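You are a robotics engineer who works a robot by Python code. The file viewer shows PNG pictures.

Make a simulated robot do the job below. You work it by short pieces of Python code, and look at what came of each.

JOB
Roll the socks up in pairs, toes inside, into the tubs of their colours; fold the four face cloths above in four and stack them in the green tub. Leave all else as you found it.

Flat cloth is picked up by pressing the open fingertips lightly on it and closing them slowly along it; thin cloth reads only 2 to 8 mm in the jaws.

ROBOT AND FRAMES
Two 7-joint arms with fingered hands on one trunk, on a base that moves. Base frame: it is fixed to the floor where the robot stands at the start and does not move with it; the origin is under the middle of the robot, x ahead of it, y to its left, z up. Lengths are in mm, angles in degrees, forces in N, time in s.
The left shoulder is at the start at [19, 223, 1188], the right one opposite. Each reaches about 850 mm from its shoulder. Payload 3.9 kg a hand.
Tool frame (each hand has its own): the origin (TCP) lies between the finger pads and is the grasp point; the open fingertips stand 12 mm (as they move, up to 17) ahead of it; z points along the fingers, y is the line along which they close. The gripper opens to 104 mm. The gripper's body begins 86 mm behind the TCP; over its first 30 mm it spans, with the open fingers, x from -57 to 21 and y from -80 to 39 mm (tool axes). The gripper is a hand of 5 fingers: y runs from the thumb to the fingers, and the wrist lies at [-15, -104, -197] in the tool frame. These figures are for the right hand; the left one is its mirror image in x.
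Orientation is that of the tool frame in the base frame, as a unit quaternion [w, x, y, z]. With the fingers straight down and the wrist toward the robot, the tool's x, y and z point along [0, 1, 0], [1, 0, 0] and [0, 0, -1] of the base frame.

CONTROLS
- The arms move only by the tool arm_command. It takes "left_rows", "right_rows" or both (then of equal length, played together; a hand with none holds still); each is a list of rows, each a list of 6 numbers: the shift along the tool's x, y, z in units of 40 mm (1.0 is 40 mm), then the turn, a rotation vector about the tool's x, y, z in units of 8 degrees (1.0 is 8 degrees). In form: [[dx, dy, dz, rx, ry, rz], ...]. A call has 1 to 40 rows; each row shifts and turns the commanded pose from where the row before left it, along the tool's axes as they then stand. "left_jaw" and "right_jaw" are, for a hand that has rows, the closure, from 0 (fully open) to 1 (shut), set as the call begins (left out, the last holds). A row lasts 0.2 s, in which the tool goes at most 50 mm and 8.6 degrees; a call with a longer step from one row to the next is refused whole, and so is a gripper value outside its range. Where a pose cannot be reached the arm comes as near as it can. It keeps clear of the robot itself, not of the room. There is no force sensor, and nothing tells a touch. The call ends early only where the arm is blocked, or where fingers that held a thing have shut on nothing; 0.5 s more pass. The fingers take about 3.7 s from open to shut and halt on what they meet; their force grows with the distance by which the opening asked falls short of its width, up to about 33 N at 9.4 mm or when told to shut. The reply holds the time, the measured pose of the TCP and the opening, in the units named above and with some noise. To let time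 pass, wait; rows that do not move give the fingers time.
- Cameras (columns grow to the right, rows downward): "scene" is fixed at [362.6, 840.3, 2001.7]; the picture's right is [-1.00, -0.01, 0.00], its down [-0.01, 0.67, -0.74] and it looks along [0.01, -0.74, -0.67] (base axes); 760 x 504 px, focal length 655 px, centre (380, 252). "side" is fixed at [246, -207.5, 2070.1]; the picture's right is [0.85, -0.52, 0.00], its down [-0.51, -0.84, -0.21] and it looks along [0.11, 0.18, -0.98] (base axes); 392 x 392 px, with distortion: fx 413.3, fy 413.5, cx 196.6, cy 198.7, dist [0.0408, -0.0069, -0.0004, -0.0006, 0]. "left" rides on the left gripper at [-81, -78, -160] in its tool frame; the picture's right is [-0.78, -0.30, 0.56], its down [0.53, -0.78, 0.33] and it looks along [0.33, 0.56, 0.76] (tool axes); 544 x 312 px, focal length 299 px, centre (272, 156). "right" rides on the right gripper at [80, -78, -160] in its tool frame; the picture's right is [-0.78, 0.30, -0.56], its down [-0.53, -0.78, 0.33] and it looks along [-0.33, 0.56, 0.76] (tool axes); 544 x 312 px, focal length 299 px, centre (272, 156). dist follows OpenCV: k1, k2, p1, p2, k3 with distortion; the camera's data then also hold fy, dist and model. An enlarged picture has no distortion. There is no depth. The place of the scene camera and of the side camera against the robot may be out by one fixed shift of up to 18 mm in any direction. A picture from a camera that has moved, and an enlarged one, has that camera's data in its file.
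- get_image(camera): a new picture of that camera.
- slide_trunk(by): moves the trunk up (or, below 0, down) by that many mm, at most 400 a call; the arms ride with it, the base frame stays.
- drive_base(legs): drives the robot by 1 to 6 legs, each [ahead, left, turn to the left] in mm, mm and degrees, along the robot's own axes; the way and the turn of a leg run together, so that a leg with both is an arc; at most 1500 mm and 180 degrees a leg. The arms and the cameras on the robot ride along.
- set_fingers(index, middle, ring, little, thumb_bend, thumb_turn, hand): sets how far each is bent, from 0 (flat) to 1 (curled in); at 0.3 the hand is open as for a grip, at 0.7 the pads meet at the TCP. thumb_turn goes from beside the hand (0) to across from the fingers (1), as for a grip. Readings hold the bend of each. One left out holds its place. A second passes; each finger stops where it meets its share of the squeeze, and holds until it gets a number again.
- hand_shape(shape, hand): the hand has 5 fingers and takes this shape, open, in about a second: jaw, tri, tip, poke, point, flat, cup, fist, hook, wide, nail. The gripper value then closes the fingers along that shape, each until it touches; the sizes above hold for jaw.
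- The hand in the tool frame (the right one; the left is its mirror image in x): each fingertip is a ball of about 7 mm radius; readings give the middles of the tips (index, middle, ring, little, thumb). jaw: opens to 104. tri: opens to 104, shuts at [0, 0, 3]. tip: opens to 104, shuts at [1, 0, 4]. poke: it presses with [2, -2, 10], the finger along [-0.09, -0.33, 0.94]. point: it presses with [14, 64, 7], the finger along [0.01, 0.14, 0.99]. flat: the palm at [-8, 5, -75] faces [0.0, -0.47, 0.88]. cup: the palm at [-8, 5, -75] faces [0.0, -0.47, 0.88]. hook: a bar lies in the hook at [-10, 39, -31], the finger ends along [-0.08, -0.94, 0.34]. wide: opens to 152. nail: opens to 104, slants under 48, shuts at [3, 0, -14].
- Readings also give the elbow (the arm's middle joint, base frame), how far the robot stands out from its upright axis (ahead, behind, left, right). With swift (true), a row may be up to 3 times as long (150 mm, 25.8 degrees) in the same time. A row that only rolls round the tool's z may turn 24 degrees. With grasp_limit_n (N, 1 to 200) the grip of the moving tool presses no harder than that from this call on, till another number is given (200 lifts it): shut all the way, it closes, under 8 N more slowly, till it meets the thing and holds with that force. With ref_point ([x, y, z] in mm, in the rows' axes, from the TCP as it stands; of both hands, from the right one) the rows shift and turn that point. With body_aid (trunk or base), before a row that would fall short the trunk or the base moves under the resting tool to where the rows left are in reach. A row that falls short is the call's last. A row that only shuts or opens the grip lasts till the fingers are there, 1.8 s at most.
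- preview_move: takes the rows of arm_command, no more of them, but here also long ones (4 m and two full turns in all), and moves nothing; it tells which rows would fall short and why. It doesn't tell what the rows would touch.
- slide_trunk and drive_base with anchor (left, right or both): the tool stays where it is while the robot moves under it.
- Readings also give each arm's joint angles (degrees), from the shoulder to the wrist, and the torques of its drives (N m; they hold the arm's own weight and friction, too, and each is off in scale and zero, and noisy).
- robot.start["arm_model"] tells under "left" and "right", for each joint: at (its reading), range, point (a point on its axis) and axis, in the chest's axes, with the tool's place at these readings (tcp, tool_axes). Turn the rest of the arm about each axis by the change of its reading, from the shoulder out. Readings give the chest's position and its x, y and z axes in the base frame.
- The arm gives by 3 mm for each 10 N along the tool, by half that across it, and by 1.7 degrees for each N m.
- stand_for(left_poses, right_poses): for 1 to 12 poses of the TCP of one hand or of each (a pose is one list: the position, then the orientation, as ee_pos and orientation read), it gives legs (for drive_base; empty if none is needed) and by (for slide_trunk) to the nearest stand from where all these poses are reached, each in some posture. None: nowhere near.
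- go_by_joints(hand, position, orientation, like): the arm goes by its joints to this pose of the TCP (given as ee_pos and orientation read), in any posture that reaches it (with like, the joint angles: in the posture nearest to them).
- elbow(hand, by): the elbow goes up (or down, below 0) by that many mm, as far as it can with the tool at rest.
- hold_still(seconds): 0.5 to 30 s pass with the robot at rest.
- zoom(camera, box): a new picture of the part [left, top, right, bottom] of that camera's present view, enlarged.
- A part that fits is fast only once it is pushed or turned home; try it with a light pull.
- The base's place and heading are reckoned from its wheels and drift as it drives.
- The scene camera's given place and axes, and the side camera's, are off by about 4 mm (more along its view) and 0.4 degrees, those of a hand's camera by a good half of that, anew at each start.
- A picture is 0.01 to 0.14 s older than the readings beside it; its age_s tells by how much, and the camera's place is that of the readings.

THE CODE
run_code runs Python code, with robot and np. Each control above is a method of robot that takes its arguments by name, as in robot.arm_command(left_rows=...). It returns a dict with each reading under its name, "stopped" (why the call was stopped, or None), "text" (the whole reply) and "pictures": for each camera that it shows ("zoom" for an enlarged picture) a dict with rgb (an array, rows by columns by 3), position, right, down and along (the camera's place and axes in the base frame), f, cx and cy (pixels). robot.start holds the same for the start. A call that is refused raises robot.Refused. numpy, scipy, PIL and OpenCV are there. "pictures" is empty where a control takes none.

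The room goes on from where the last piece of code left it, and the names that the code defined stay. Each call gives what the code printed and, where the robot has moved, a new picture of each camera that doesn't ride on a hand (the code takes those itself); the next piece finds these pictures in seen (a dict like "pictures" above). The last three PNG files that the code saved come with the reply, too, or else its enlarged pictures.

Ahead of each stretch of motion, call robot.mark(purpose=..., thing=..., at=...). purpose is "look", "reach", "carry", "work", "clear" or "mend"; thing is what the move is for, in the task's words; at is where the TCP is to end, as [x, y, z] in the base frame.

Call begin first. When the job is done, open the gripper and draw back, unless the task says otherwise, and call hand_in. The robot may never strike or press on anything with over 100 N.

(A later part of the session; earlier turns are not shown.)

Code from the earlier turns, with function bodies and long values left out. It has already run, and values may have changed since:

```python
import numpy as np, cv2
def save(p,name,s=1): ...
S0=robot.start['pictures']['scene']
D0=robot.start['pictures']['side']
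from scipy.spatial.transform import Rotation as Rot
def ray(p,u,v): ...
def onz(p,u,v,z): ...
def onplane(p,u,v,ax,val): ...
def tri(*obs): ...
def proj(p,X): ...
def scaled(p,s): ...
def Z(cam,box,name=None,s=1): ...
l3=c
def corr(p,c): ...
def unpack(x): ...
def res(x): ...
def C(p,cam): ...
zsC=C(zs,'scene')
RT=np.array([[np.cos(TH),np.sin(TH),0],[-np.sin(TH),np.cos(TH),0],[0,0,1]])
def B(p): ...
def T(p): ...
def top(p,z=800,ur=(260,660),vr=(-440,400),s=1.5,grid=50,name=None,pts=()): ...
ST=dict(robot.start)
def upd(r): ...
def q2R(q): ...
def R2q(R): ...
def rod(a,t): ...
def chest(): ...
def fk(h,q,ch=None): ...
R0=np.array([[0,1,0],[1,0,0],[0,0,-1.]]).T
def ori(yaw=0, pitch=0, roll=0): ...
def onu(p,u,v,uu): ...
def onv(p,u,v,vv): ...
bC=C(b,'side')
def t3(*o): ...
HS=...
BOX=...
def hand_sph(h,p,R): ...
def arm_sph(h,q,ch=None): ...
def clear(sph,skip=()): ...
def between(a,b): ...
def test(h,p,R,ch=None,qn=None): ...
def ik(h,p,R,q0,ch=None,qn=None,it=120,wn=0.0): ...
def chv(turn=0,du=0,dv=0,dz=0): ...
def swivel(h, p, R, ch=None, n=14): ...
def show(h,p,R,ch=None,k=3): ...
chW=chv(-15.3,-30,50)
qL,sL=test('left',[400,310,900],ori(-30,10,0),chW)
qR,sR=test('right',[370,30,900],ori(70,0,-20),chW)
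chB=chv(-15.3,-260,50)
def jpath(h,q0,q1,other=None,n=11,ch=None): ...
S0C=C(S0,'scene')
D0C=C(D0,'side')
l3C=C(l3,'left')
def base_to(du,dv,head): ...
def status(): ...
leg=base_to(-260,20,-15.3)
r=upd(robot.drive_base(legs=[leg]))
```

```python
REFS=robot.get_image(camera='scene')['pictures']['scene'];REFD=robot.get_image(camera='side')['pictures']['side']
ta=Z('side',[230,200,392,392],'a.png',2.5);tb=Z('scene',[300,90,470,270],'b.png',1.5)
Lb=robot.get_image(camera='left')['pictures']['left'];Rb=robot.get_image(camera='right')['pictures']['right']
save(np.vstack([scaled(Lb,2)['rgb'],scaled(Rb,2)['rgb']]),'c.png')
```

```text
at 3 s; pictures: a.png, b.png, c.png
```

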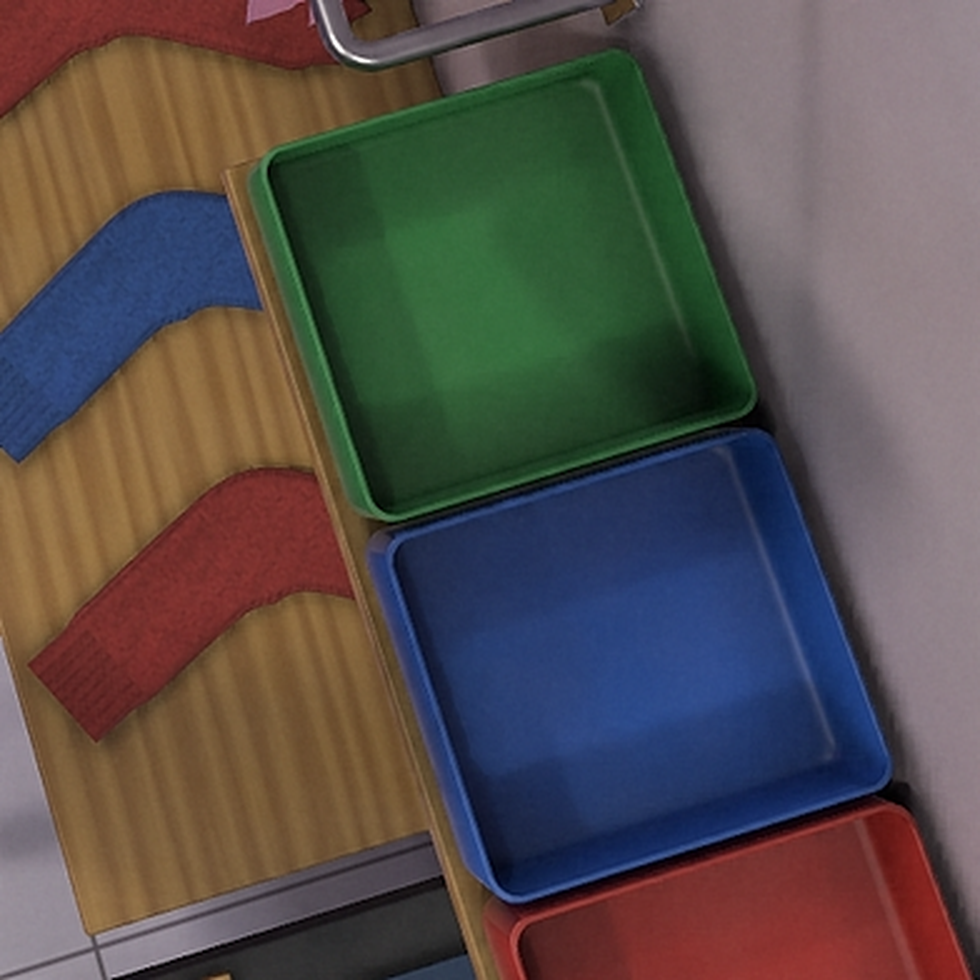

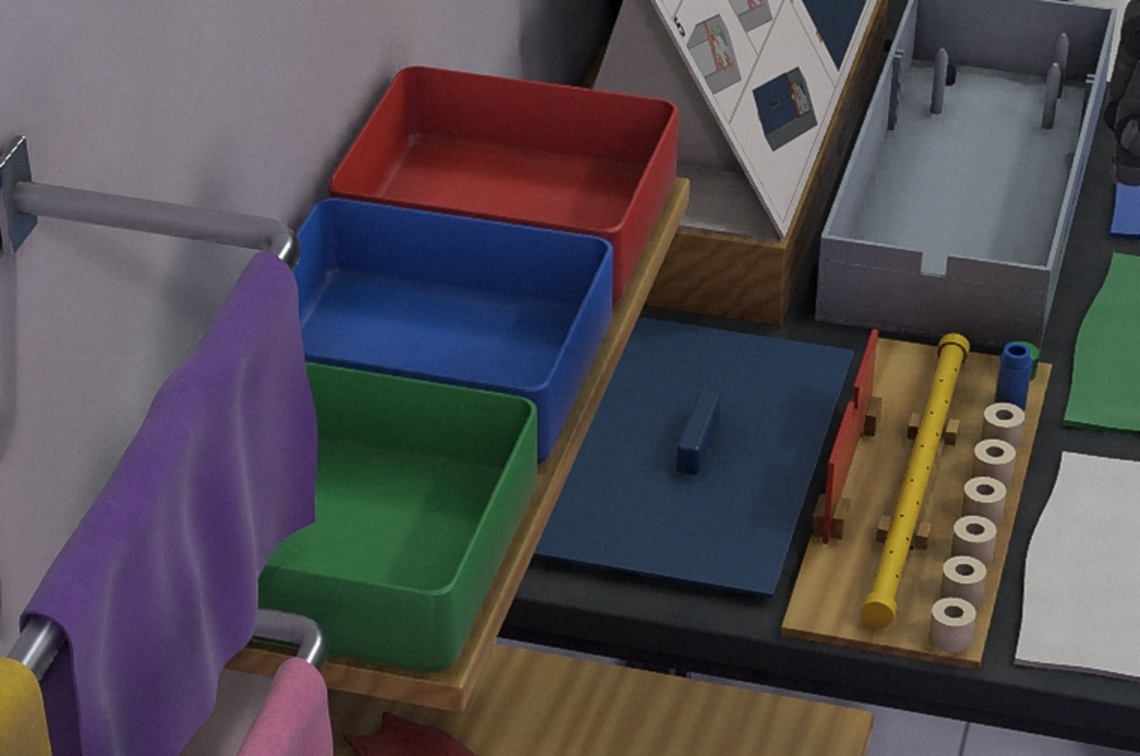

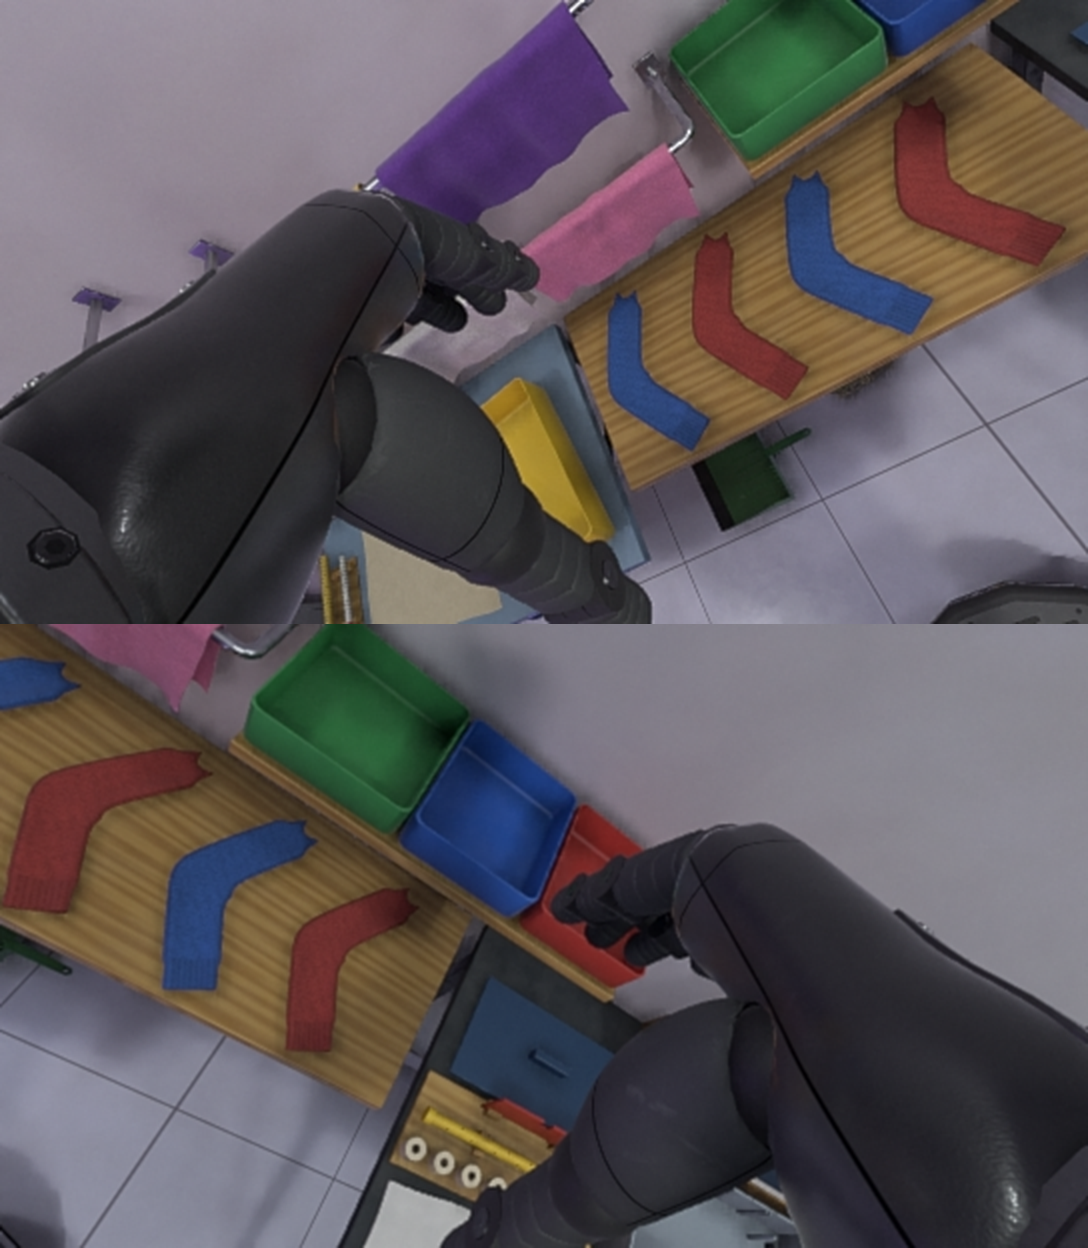

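```python
LbC=C(scaled(Lb,2),'left');print('dustpan',T(onz(LbC,728,528,0)).round(),T(onz(LbC,792,497,0)).round(),T(onz(LbC,808,432,30)).round(),T(onz(LbC,860,395,20)).round())
tbC=C(tb,'scene');taC=C(ta,'side')
for n,o in dict(gFL=[(tbC,446,594),(taC,268,155)],gFR=[(tbC,534,401),(taC,384,518)],bFL=[(tbC,544,389),(taC,392,539)],bFR=[(tbC,609,241),(taC,503,897)],bBR=[(tbC,322,201),(taC,887,781)],rFL=[(tbC,620,231),(taC,519,921)]).items(): print(n,t3(*o))
print('red FR',T(onz(tbC,674,103,1155)).round(),'red BR',T(onz(tbC,404,68,1155)).round(),'green BL',T(onz(taC,630,52,1155)).round(),'green BR',T(onz(taC,753,408,1155)).round())
BOX['rtable']=([0,-1100,760],[637,-446,830])
pL=[172,300,915];oL=ori(-30,10,0);pR=[142,20,925];oR=ori(75,0,-20)
qL,sL=test('left',pL,oL);qR,sR=test('right',pR,oR)
robot.mark(purpose='reach',thing='blue sock',at=B(pR).tolist())
r=upd(robot.go_by_joints(hand='right',position=B(pR).tolist(),orientation=R2q(oR),like=qR.tolist()));status()
robot.mark(purpose='reach',thing='blue sock',at=B(pL).tolist())
r=upd(robot.go_by_joints(hand='left',position=B(pL).tolist(),orientation=R2q(oL),like=qL.tolist()));status()
```

```text
dustpan [318. 459.   0.] [320. 271.   0.] [439. 150.  30.] [465.  -4.  20.]
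gFL (array([ 459.,  -47., 1150.]), [1.7, 1.7])
gFR (array([ 459., -208., 1151.]), [0.8, 0.8])
bFL (array([ 458., -217., 1152.]), [2.3, 2.3])
bFR (array([ 459., -363., 1151.]), [0.0, 0.0])
bBR (array([ 629., -365., 1148.]), [1.8, 1.8])
rFL (array([ 459., -374., 1152.]), [3.3, 3.3])
red FR [ 458. -513. 1155.] red BR [ 628. -510. 1155.] green BL [ 626.  -48. 1155.] green BR [ 624. -207. 1155.]
left [172 300 915] q [ 12.  22.  14. 121.  48. -91. -21.] err 0.0 elb [-170.  373.  895.] [(105, 'tray', 'kn'), (123, 'ltable', 'thm'), (173, 'table', 'fm')]
right [142  20 925] q [ 37.  18. -44. 122.  37. -88. -18.] err 0.0 elb [ -45. -288.  939.] [(139, 'rtable', 'elb'), (207, 'table', 'fm'), (286, 'shelf', 'kn')]
left tcp [ 107.3   74.4 1518.9] gap 103.7 q [ 161    5 -100   43  -63  109 -141] elb [-119.  254. 1493.] [(369, 'upcloth', 'fm'), (386, 'uprail', 'fm'), (471, 'wall', 'fm')]
right tcp [143.3  19.5 925.4] gap 103.7 q [ 41  21 -49 122  39 -85 -14] elb [ -30. -307.  957.] [(133, 'rtable', 'elb'), (207, 'table', 'fm'), (284, 'shelf', 'kn')]
t 7.9 base [-257.8   21. ] -15.1 chest z 1188.5 stopped None
left tcp [171.8 300.1 915.1] gap 103.7 q [  8  39   4 121  56 -76 -10] elb [-191.  453.  940.] [(104, 'tray', 'kn'), (123, 'ltable', 'thm'), (173, 'table', 'fm')]
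right tcp [142.9  21.1 925.2] gap 103.7 q [ 41  21 -49 122  39 -85 -14] elb [ -31. -306.  957.] [(135, 'rtable', 'elb'), (206, 'table', 'fm'), (285, 'shelf', 'kn')]
t 14.2 base [-257.8   21. ] -15.1 chest z 1188.9 stopped None
at 14 s; pictures: scene, side
```

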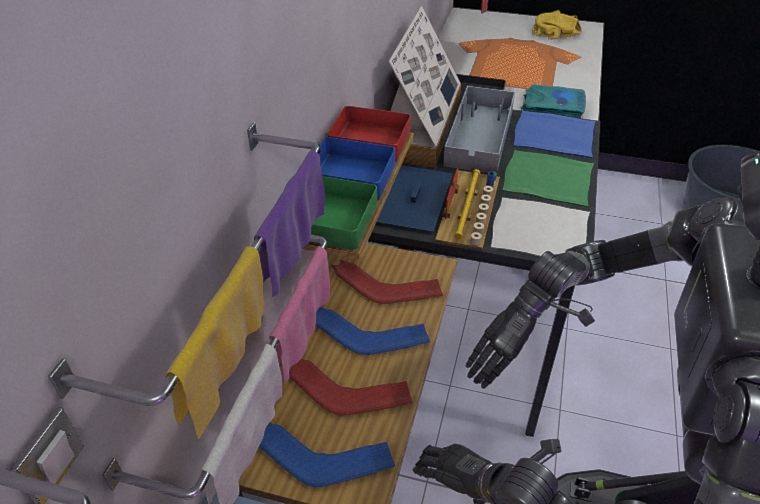

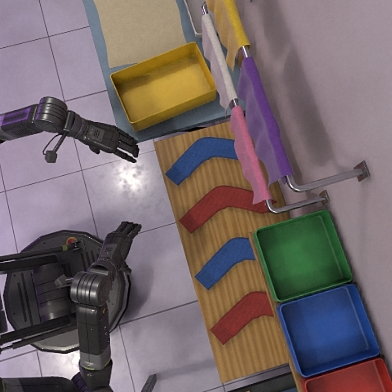

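```python
def G(cam): return robot.get_image(camera=cam)['pictures'][cam]
def hands(name='c.png',s=2):
    l=G('left');r=G('right');save(np.vstack([scaled(l,s)['rgb'],scaled(r,s)['rgb']]),name);return scaled(l,s),scaled(r,s)
Lc,Rc=G('left'),G('right')
leg=base_to(-30,20,-15.3)
robot.mark(purpose='reach',thing='blue sock',at=B([400,300,915]).tolist())
r=upd(robot.drive_base(legs=[leg]));status()
Ld,Rd=hands()
```

```text
left tcp [397.  299.  915.5] gap 103.7 q [  8  39   4 121  56 -77 -10] elb [ 33. 451. 940.] [(50, 'lowcloth', 'lit'), (72, 'tray', 'fore'), (104, 'ltable', 'thm')]
right tcp [368.3  20.  925.2] gap 103.7 q [ 41  21 -49 122  39 -85 -14] elb [ 195. -307.  957.] [(80, 'shelf', 'palm'), (81, 'lowcloth', 'lit'), (95, 'tubs', 'palm')]
t 16.6 base [-34.5  18.2] -14.9 chest z 1188.9 stopped None
at 17 s; pictures: scene, side, c.png
```

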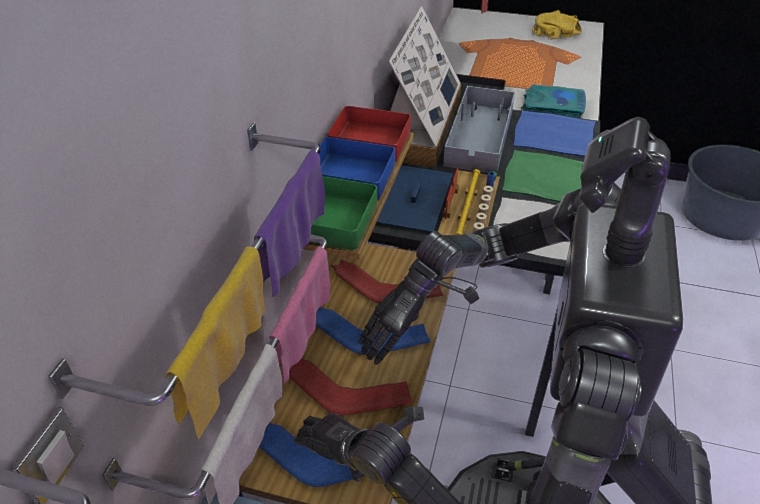

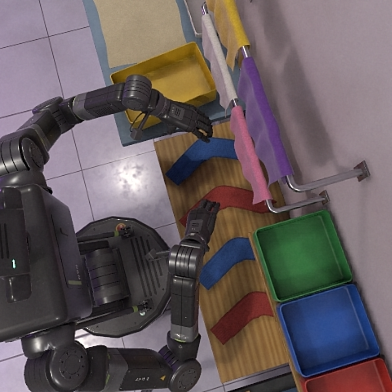

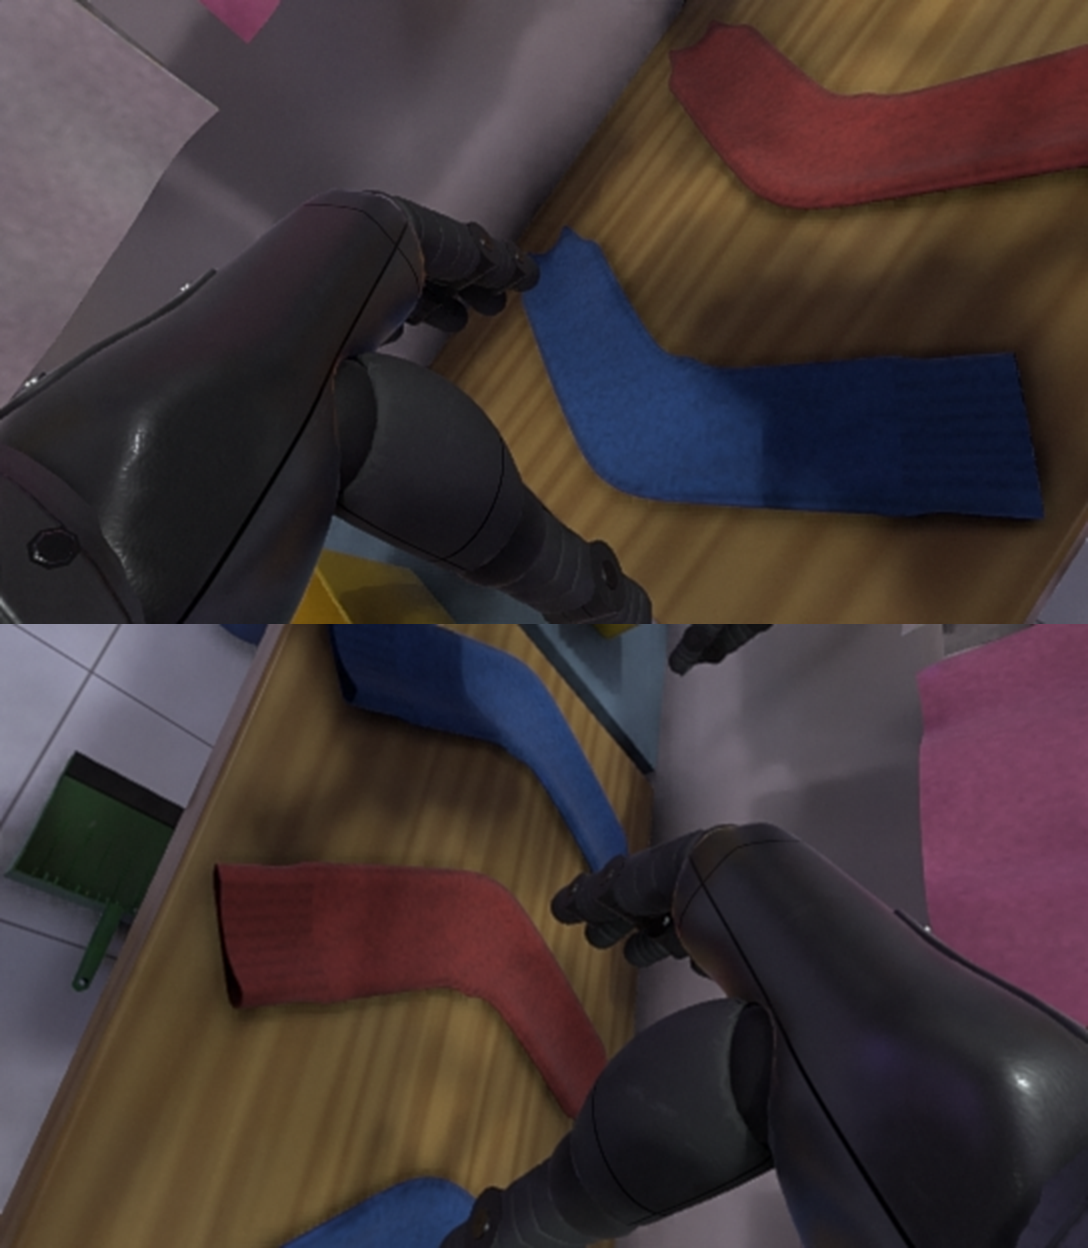

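```python
zr=Z('right',[90,110,200,200],'a.png',1.5)
def tops(ps,name,**k):
    ims=[np.array(top(p,**k)) for p in ps];save(np.hstack(ims),name)
tops([C(Ld,'left'),C(Rd,'right')],'b.png',z=795,vr=(0,380),ur=(270,650),s=2)
save(np.vstack([scaled(Lc,2)['rgb'],scaled(Rc,2)['rgb']]),'c.png')
```

```text
at 17 s; pictures: a.png, b.png, c.png
```

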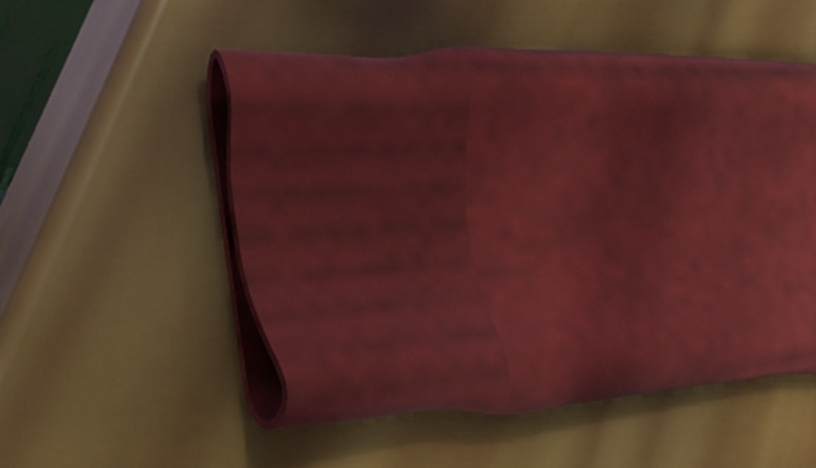

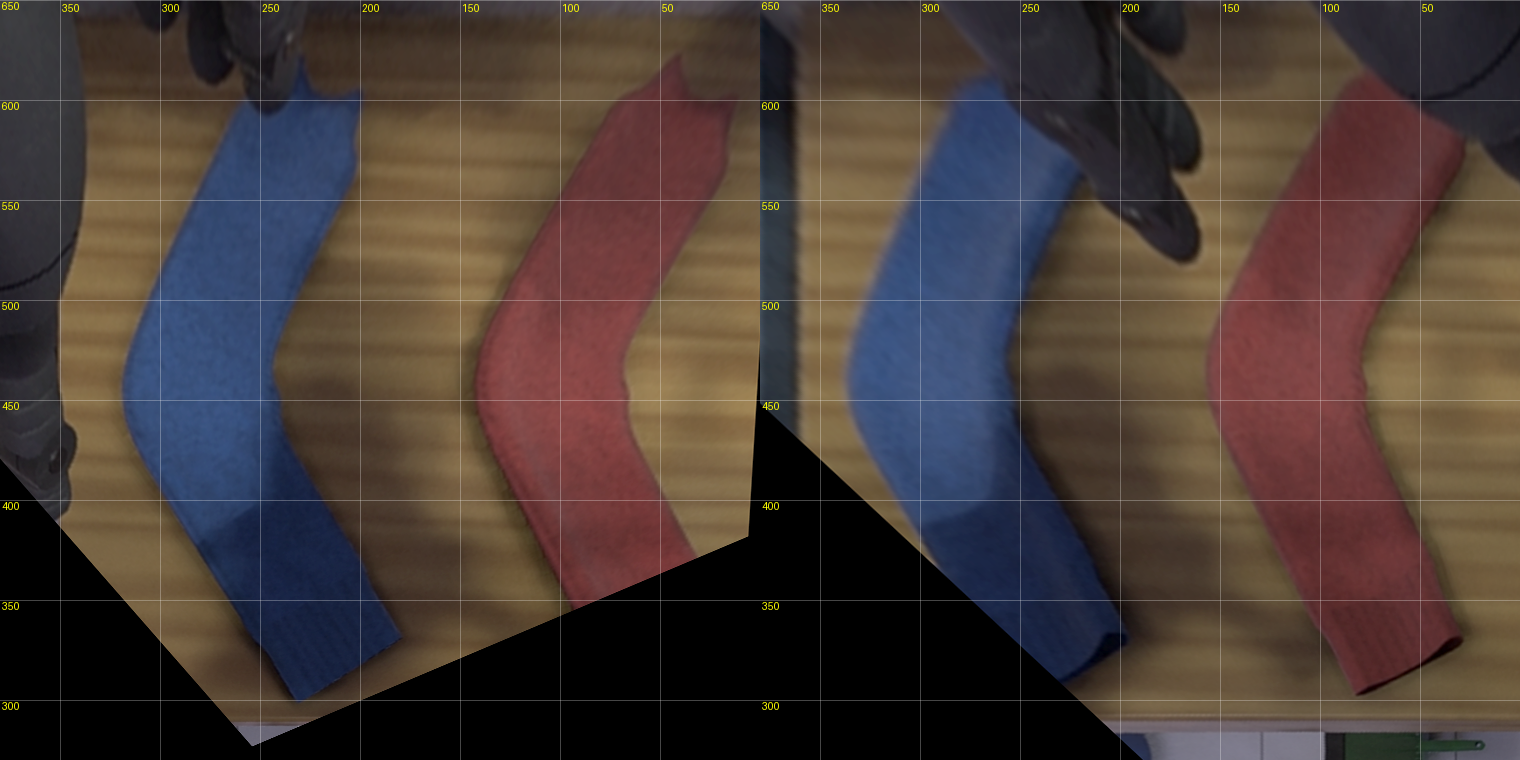

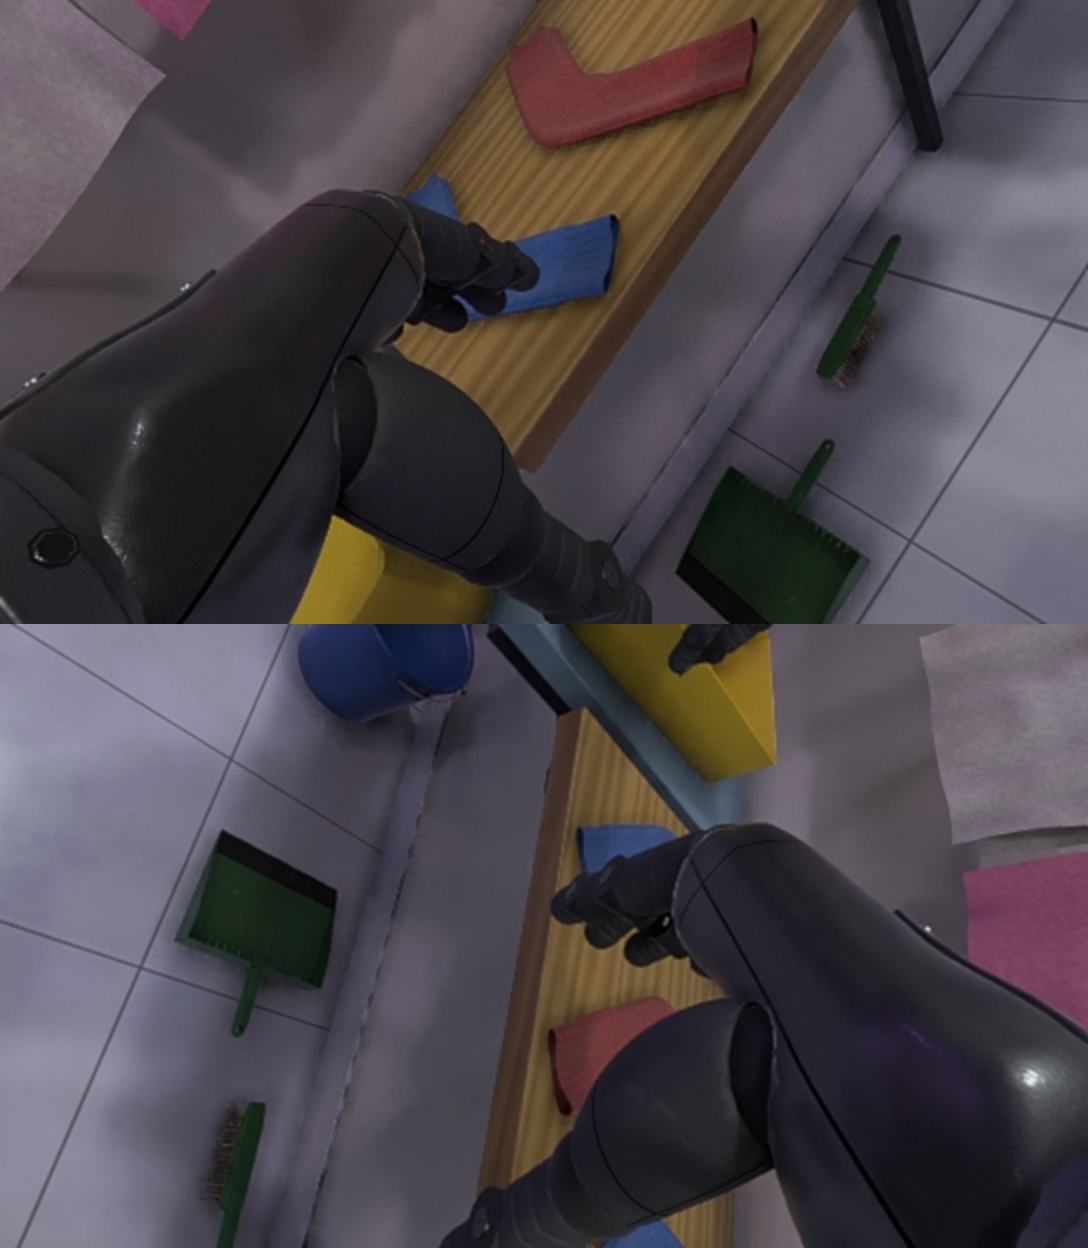

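```python
def rect(p,z,ur,vr,s=1.):
    us=ur[1]-np.arange(int((ur[1]-ur[0])*s))/s; vs=vr[1]-np.arange(int((vr[1]-vr[0])*s))/s
    U,V=np.meshgrid(us,vs,indexing='ij');X=B(np.stack([U,V,np.full_like(U,z)],-1))
    px=proj(p,X).astype(np.float32)-0.5
    px[((X-p['position'])@p['along'])<5]=-10
    return cv2.remap(p['rgb'],px[...,0],px[...,1],cv2.INTER_LINEAR)
def wood(im):
    h=cv2.cvtColor(im,cv2.COLOR_RGB2HSV);m=((h[...,0]>10)&(h[...,0]<28)&(h[...,1]>70)&(h[...,2]>35)).astype(np.uint8)
    return cv2.erode(m,np.ones((9,9)))>0
def hp(im,m):
    g=np.log(im[...,:2].astype(float).sum(-1)+5);w=m.astype(float)
    f=lambda s:cv2.GaussianBlur(g*w,(0,0),s)/(cv2.GaussianBlur(w,(0,0),s)+1e-6)
    return f(1.2)-f(6)
def ncc(p1,p2,z,ur=(295,600),vr=(-50,350),du=0):
    a=rect(p1,z,ur,vr);b=rect(p2,z,(ur[0]+du,ur[1]+du),vr);n=min(len(a),len(b));a=a[:n];b=b[:n];m=wood(a)&wood(b)
    if m.sum()<300:return np.nan
    x=hp(a,m)[m];y=hp(b,m)[m];return np.corrcoef(x,y)[0,1]
LcC=C(Lc,'left');LdC=C(Ld,'left');RdC=C(Rd,'right');RcC=C(Rc,'right')
zz=np.arange(788,812,1.)
for n,(a,b) in dict(LcLd=(LcC,LdC),LcRd=(LcC,RdC),LdRd=(LdC,RdC),sLd=(zsC,LdC),sRd=(zsC,RdC)).items():
    v=np.array([ncc(a,b,z) for z in zz]);print(n,zz[np.nanargmax(v)],np.nanmax(v).round(2))
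for n,(a,b) in dict(sLd=(zsC,LdC),sRd=(zsC,RdC),LR=(LdC,RdC)).items():
    dd=np.arange(-8,9);v=[ncc(a,b,800,du=d) for d in dd];print(n,'du',dd[np.nanargmax(v)],np.nanmax(v).round(2))
tops([zsC,LdC,RdC],'b.png',z=806,vr=(0,380),ur=(270,660),s=1.5)
tops([LdC,RdC],'a.png',z=800,vr=(0,380),ur=(270,660),s=1.5)
```

```text
LcLd 797.0 0.85
LcRd 794.0 0.66
LdRd 805.0 0.73
sLd 804.0 0.65
sRd 807.0 0.56
sLd du 2 0.7
sRd du 5 0.66
LR du 2 0.87
at 17 s; pictures: b.png, a.png
```

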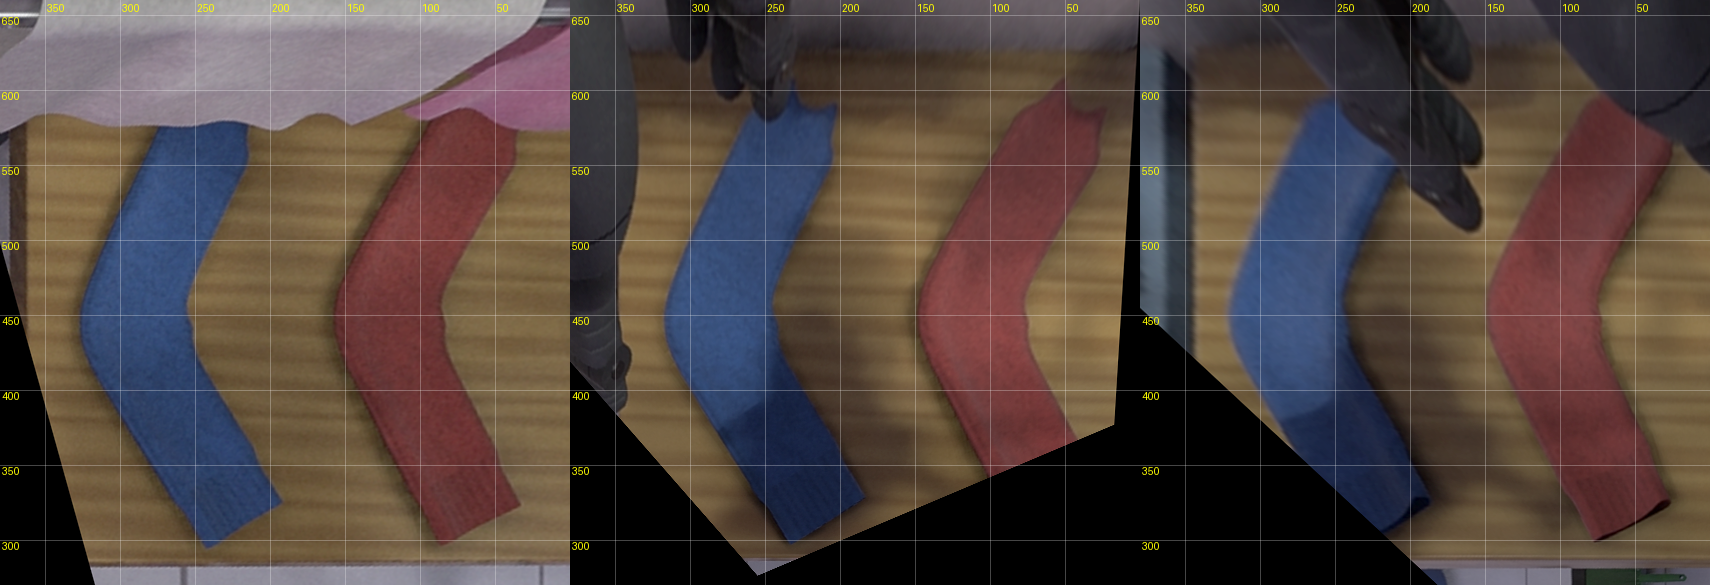

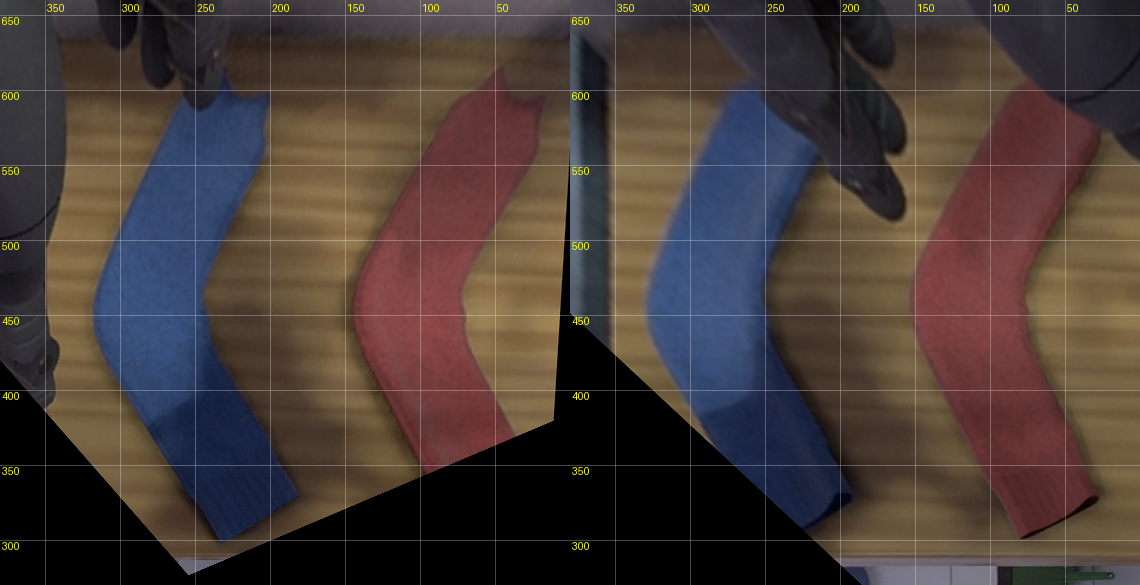

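```python
from scipy.interpolate import PchipInterpolator
ZT=799.;BOX['table']=([289,-407,760],[637,355,ZT]);BOX['wall']=([634,-2000,0],[900,2000,3000])
BOX['lowcloth']=([492,10,1018],[525,515,1152])
HS[8,3]=23;HS[7,3]=44
def params(p,R):
    M=RT.T@R@R0.T;y,pn,r=Rot.from_matrix(M).as_euler('ZYX',degrees=True);return np.r_[T(p),y,-pn,r]
def meas(h): return params(np.array(ST[h+'_ee_pos']),q2R(ST[h+'_orientation']))
CMD={}
def sync(h=None):
    for k in([h] if h else('left','right')): CMD[k]=meas(k)
sync();print(CMD)
def traj(h,wps,N,start=None):
    s=CMD[h] if start is None else np.array(start,float)
    ts=[0]+[w[0] for w in wps];ps=[s]+[np.array(w[1],float) for w in wps]
    ts=[-1]+ts+[max(N,ts[-1])+1];ps=[ps[0]]+ps+[ps[-1]]
    return PchipInterpolator(ts,np.array(ps))(np.arange(N+1))
def rows_of(tr):
    out=[]
    for a,b in zip(tr[:-1],tr[1:]):
        Ra,Rb=ori(*a[3:]),ori(*b[3:]);d=Ra.T@(B(b[:3])-B(a[:3]));w=Rot.from_matrix(Ra.T@Rb).as_rotvec(degrees=True)
        out.append([float(x) for x in np.r_[d/40,w/8]])
    return out
def simulate(trs,q0=None,step=1,skip=('table',),verbose=True,ch=None):
    q={h:np.array((q0 or {}).get(h,ST[h+'_joint angles']),float) for h in('left','right')};N=len(next(iter(trs.values())))
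    worst={}
    for i in range(0,N):
        line='%2d '%i;sp={}
        for h in('left','right'):
            if h in trs:
                a=trs[h][i];q[h],e=ik(h,B(a[:3]),ori(*a[3:]),q[h],ch,it=40)
            else:e=0
            sp[h]=arm_sph(h,q[h],ch)
            if h in trs:
                c=clear(sp[h],skip);line+='%s %s e%.0f %s | '%(h[0],q[h].round().astype(int),e,c[:2])
        line+=str(between(sp['left'],sp['right']))
        if verbose and (i%step==0 or i==N-1): print(line)
    return q
def move(left=None,right=None,lj=None,rj=None,dry=False,step=3,**kw):
    W={h:w for h,w in(('left',left),('right',right)) if w}
    N=max(w[-1][0] for w in W.values());trs={h:traj(h,w,N) for h,w in W.items()}
    args={h+'_rows':rows_of(t) for h,t in trs.items()}
    mx=max(np.linalg.norm(np.array(r)[:,:3],axis=1).max()*40 for r in args.values());mr=max(np.linalg.norm(np.array(r)[:,3:],axis=1).max()*8 for r in args.values())
    if dry:
        print('max step',round(mx,1),round(mr,1));simulate(trs,step=step)
        try: print(robot.preview_move(**args)['text'])
        except Exception as e: print('preview',e)
        return trs
    if lj is not None: args['left_jaw']=lj
    if rj is not None: args['right_jaw']=rj
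    r=upd(robot.arm_command(**args,**kw))
    for h in trs:
        CMD[h]=trs[h][-1].copy();d=meas(h)-CMD[h];print(h,'at',meas(h).round(1),'off',d.round(1),'gap',ST[h+'_finger_gap'],'elb',T(ST[h+'_elbow']).round())
    if r['stopped']: print('STOPPED',r['stopped'],r['text'][-400:])
    return r
def tips(h):
    return T(np.array(ST[h+'_ee_pos'])+np.array(ST[h+'_fingertips'])@q2R(ST[h+'_orientation']).T).round(1)
gL=[568,213,811,-60,5,28];gR=[337,203,811,100,5,-40]
tl=traj('left',[(8,[500,225,850,-50,8,24]),(12,[568,213,828,-60,5,28]),(14,gL),(20,[550,160,885,-65,25,22]),(28,[550,-30,895,-65,25,22]),(36,[568,-126,822,-60,8,25])],36)
tr=traj('right',[(8,[335,170,870,95,5,-38]),(12,[337,203,828,100,5,-40]),(14,gR),(20,[319,150,885,100,5,-40]),(28,[319,-40,895,90,5,-40]),(36,[337,-136,822,90,5,-40])],36)
simulate({'left':tl,'right':tr},step=2)
```

```text
{'left': array([ 3.96959137e+02,  2.99045772e+02,  9.15500000e+02, -3.01261084e+01,
        9.97004470e+00,  1.28846851e-01]), 'right': array([ 3.68278660e+02,  1.99872116e+01,  9.25200000e+02,  7.50575142e+01,
        1.42041831e-02, -1.99158722e+01])}
 0 l [  9  39   4 121  55 -77  -9] e0 [(53, 'lowcloth', 'lit'), (71, 'tray', 'fore')] | r [ 41  21 -49 122  39 -85 -14] e0 [(80, 'shelf', 'palm'), (84, 'lowcloth', 'lit')] | (191, 'fm', 'fm')
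 2 l [ 10  38   0 121  52 -75 -11] e0 [(51, 'lowcloth', 'kn'), (62, 'tray', 'fore')] | r [ 40  20 -51 122  36 -83 -15] e0 [(95, 'lowcloth', 'lit'), (98, 'shelf', 'palm')] | (163, 'kn', 'fm')
 4 l [ 14  36  -8 118  44 -72 -15] e0 [(43, 'lowcloth', 'kn'), (44, 'tray', 'fore')] | r [ 39  16 -58 121  28 -77 -18] e0 [(119, 'lowcloth', 'lit'), (138, 'shelf', 'flange')] | (100, 'kn', 'lit')
 6 l [ 18  32 -16 112  37 -67 -22] e0 [(32, 'tray', 'fore'), (43, 'lowcloth', 'palm')] | r [ 37  12 -64 117  21 -69 -22] e0 [(146, 'lowcloth', 'lit'), (159, 'rtable', 'elb')] | (37, 'cam', 'kn')
 8 l [ 23  30 -21 104  35 -61 -30] e0 [(24, 'tray', 'fore'), (41, 'lowcloth', 'palm')] | r [ 36   9 -68 112  18 -61 -25] e0 [(163, 'lowcloth', 'kn'), (163, 'ltable', 'fm')] | (-11, 'cam', 'kn')
10 l [ 30  28 -25  93  40 -57 -40] e0 [(16, 'tray', 'fore'), (24, 'lowcloth', 'flange')] | r [ 36   8 -70 107  18 -56 -28] e0 [(138, 'ltable', 'fm'), (173, 'lowcloth', 'kn')] | (-1, 'cam', 'kn')
12 l [ 34  26 -28  85  44 -54 -47] e0 [(12, 'lowcloth', 'wrist'), (16, 'tray', 'elb')] | r [ 35   7 -72 102  17 -51 -30] e0 [(123, 'ltable', 'fm'), (163, 'tray', 'fm')] | (25, 'cam', 'kn')
14 l [ 33  26 -28  83  44 -52 -49] e0 [(18, 'tray', 'elb'), (19, 'lowcloth', 'wrist')] | r [ 34   7 -72 100  16 -48 -30] e0 [(122, 'ltable', 'fm'), (163, 'tray', 'fm')] | (25, 'cam', 'kn')
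16 l [ 32  27 -26  85  50 -51 -51] e0 [(16, 'tray', 'fore'), (20, 'lowcloth', 'wrist')] | r [ 35   8 -72 104  17 -51 -29] e0 [(131, 'ltable', 'fm'), (172, 'tray', 'fm')] | (25, 'cam', 'kn')
18 l [ 31  28 -23  88  62 -49 -54] e0 [(13, 'lowcloth', 'flange'), (13, 'tray', 'fore')] | r [ 36  11 -70 113  19 -57 -28] e0 [(159, 'ltable', 'fm'), (164, 'rtable', 'elb')] | (20, 'cam', 'lit')
20 l [ 30  26 -22  90  66 -49 -55] e0 [(4, 'lowcloth', 'heel'), (16, 'tray', 'fore')] | r [ 37  15 -68 119  22 -61 -28] e0 [(148, 'rtable', 'elb'), (177, 'lowcloth', 'kn')] | (23, 'cam', 'lit')
22 l [ 32  23 -25  91  59 -49 -49] e0 [(0, 'lowcloth', 'heel'), (24, 'tray', 'elb')] | r [ 36  21 -67 124  23 -61 -27] e0 [(121, 'rtable', 'elb'), (176, 'lowcloth', 'kn')] | (22, 'cam', 'lit')
24 l [ 33  17 -28  91  50 -49 -43] e0 [(-3, 'lowcloth', 'heel'), (43, 'tray', 'elb')] | r [ 33  30 -63 131  23 -60 -26] e0 [(92, 'rtable', 'elb'), (172, 'shelf', 'palm')] | (20, 'cam', 'lit')
26 l [ 34  10 -31  89  42 -48 -39] e0 [(-5, 'lowcloth', 'heel'), (45, 'wall', 'lit')] | r [ 30  40 -59 136  25 -56 -24] e0 [(84, 'rtable', 'elb'), (161, 'shelf', 'palm')] | (18, 'cam', 'lit')
28 l [ 36   5 -33  86  36 -48 -36] e0 [(-5, 'lowcloth', 'heel'), (45, 'wall', 'lit')] | r [ 28  49 -56 138  28 -51 -24] e0 [(102, 'rtable', 'elb'), (154, 'shelf', 'kn')] | (17, 'cam', 'lit')
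30 l [ 37  -1 -35  81  29 -48 -33] e0 [(1, 'lowcloth', 'heel'), (41, 'wall', 'lit')] | r [ 26  56 -55 137  31 -42 -26] e0 [(129, 'rtable', 'elb'), (158, 'shelf', 'kn')] | (15, 'cam', 'lit')
32 l [ 39  -7 -37  72  19 -48 -29] e0 [(17, 'lowcloth', 'flange'), (32, 'wall', 'lit')] | r [ 24  62 -56 133  33 -33 -30] e0 [(148, 'rtable', 'fore'), (170, 'shelf', 'kn')] | (17, 'cam', 'lit')
34 l [ 43 -13 -38  61  12 -48 -26] e0 [(23, 'wall', 'lit'), (26, 'lowcloth', 'wrist')] | r [ 23  65 -58 128  35 -25 -33] e0 [(149, 'rtable', 'fore'), (183, 'shelf', 'palm')] | (24, 'cam', 'lit')
36 l [ 45 -16 -39  54   9 -47 -24] e0 [(19, 'wall', 'lit'), (37, 'lowcloth', 'wrist')] | r [ 23  66 -60 126  36 -22 -35] e0 [(146, 'rtable', 'fore'), (188, 'shelf', 'palm')] | (27, 'cam', 'kn')
at 17 s; pictures: none, as the robot has not moved
```

```python
DC=C(REFD,'side');print('tray',T(onz(DC,135,132,900)).round(),T(onz(DC,111,72,900)).round(),T(onz(DC,216,91,900)).round())
wl=[(5,[490,245,868,-45,9,20]),(10,[565,215,832,-60,5,28])]
wr=[(6,[325,105,895,88,3,-32]),(13,[337,200,832,100,5,-40])]
move(wl,wr,dry=True,step=2);
```

```text
tray [244. 360. 900.] [221. 570. 900.] [516. 420. 900.]
max step 30.8 6.0
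 0 l [  9  39   4 121  55 -77  -9] e0 [(53, 'lowcloth', 'lit'), (71, 'tray', 'fore')] | r [ 41  21 -49 122  39 -85 -14] e0 [(80, 'shelf', 'palm'), (84, 'lowcloth', 'lit')] | (191, 'fm', 'fm')
 2 l [ 13  37  -3 119  49 -74 -13] e0 [(42, 'lowcloth', 'kn'), (54, 'tray', 'fore')] | r [ 40  20 -51 124  36 -83 -14] e0 [(100, 'lowcloth', 'lit'), (101, 'shelf', 'palm')] | (161, 'kn', 'fm')
 4 l [ 19  33 -14 112  39 -68 -21] e0 [(32, 'tray', 'fore'), (34, 'lowcloth', 'palm')] | r [ 38  18 -57 125  28 -79 -16] e0 [(131, 'lowcloth', 'lit'), (135, 'rtable', 'elb')] | (95, 'cam', 'fm')
 6 l [ 24  30 -20 103  38 -62 -29] e0 [(20, 'tray', 'fore'), (30, 'lowcloth', 'palm')] | r [ 36  15 -63 123  22 -74 -19] e0 [(143, 'rtable', 'elb'), (154, 'lowcloth', 'lit')] | (39, 'cam', 'lit')
 8 l [ 31  28 -25  92  41 -57 -41] e0 [(16, 'tray', 'fore'), (18, 'lowcloth', 'flange')] | r [ 36  13 -66 118  20 -67 -23] e0 [(154, 'rtable', 'elb'), (164, 'lowcloth', 'kn')] | (15, 'cam', 'lit')
10 l [ 34  27 -27  86  44 -55 -47] e0 [(13, 'lowcloth', 'wrist'), (16, 'tray', 'elb')] | r [ 35  10 -69 110  18 -58 -27] e0 [(156, 'ltable', 'fm'), (168, 'rtable', 'elb')] | (18, 'cam', 'lit')
12 l [ 34  27 -27  86  44 -55 -47] e0 [(13, 'lowcloth', 'wrist'), (16, 'tray', 'elb')] | r [ 35   8 -71 104  18 -52 -29] e0 [(130, 'ltable', 'fm'), (170, 'tray', 'fm')] | (23, 'cam', 'kn')
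13 l [ 34  27 -27  86  44 -55 -47] e0 [(13, 'lowcloth', 'wrist'), (16, 'tray', 'elb')] | r [ 35   7 -72 103  18 -51 -30] e0 [(127, 'ltable', 'fm'), (166, 'tray', 'fm')] | (23, 'cam', 'kn')
every row is in reach
left fingertips at the last pose, as now bent (base frame): [[613.0, 1.0, 831.0], [628.0, 5.0, 838.0], [641.0, 8.0, 850.0], [644.0, 14.0, 873.0], [588.0, 116.0, 825.0]]
right fingertips at the last pose, as now bent (base frame): [[380.0, 162.0, 831.0], [393.0, 161.0, 841.0], [403.0, 158.0, 855.0], [402.0, 154.0, 879.0], [373.0, 45.0, 825.0]]
at 17 s; pictures: scene, side
```

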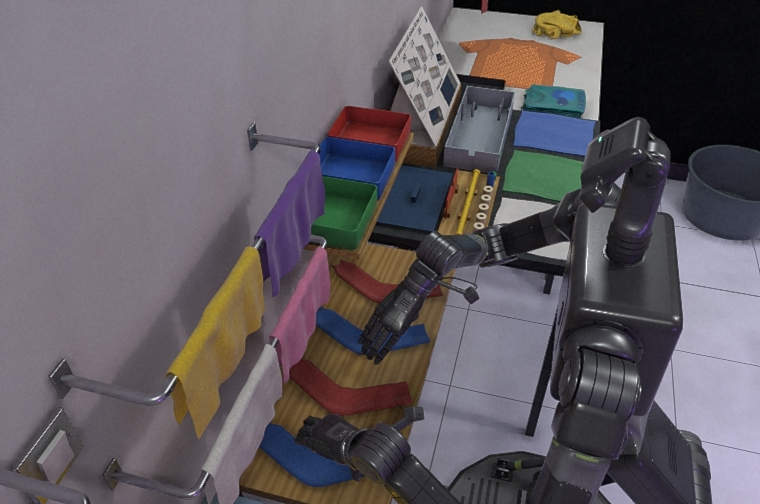

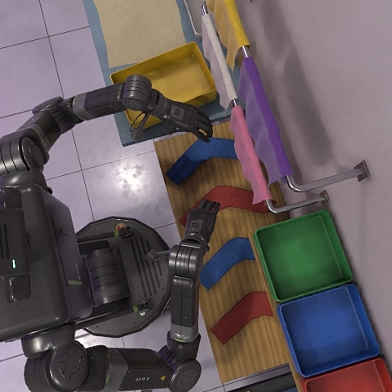

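```python
im=top(DC,z=900,ur=(150,600),vr=(300,650),s=2,name='a.png')
top(LbC,z=900,ur=(150,600),vr=(300,650),s=2,name='b.png')
Z('side',[0,80,160,240],'c.png',2);
```

```text
at 17 s; pictures: a.png, b.png, c.png
```

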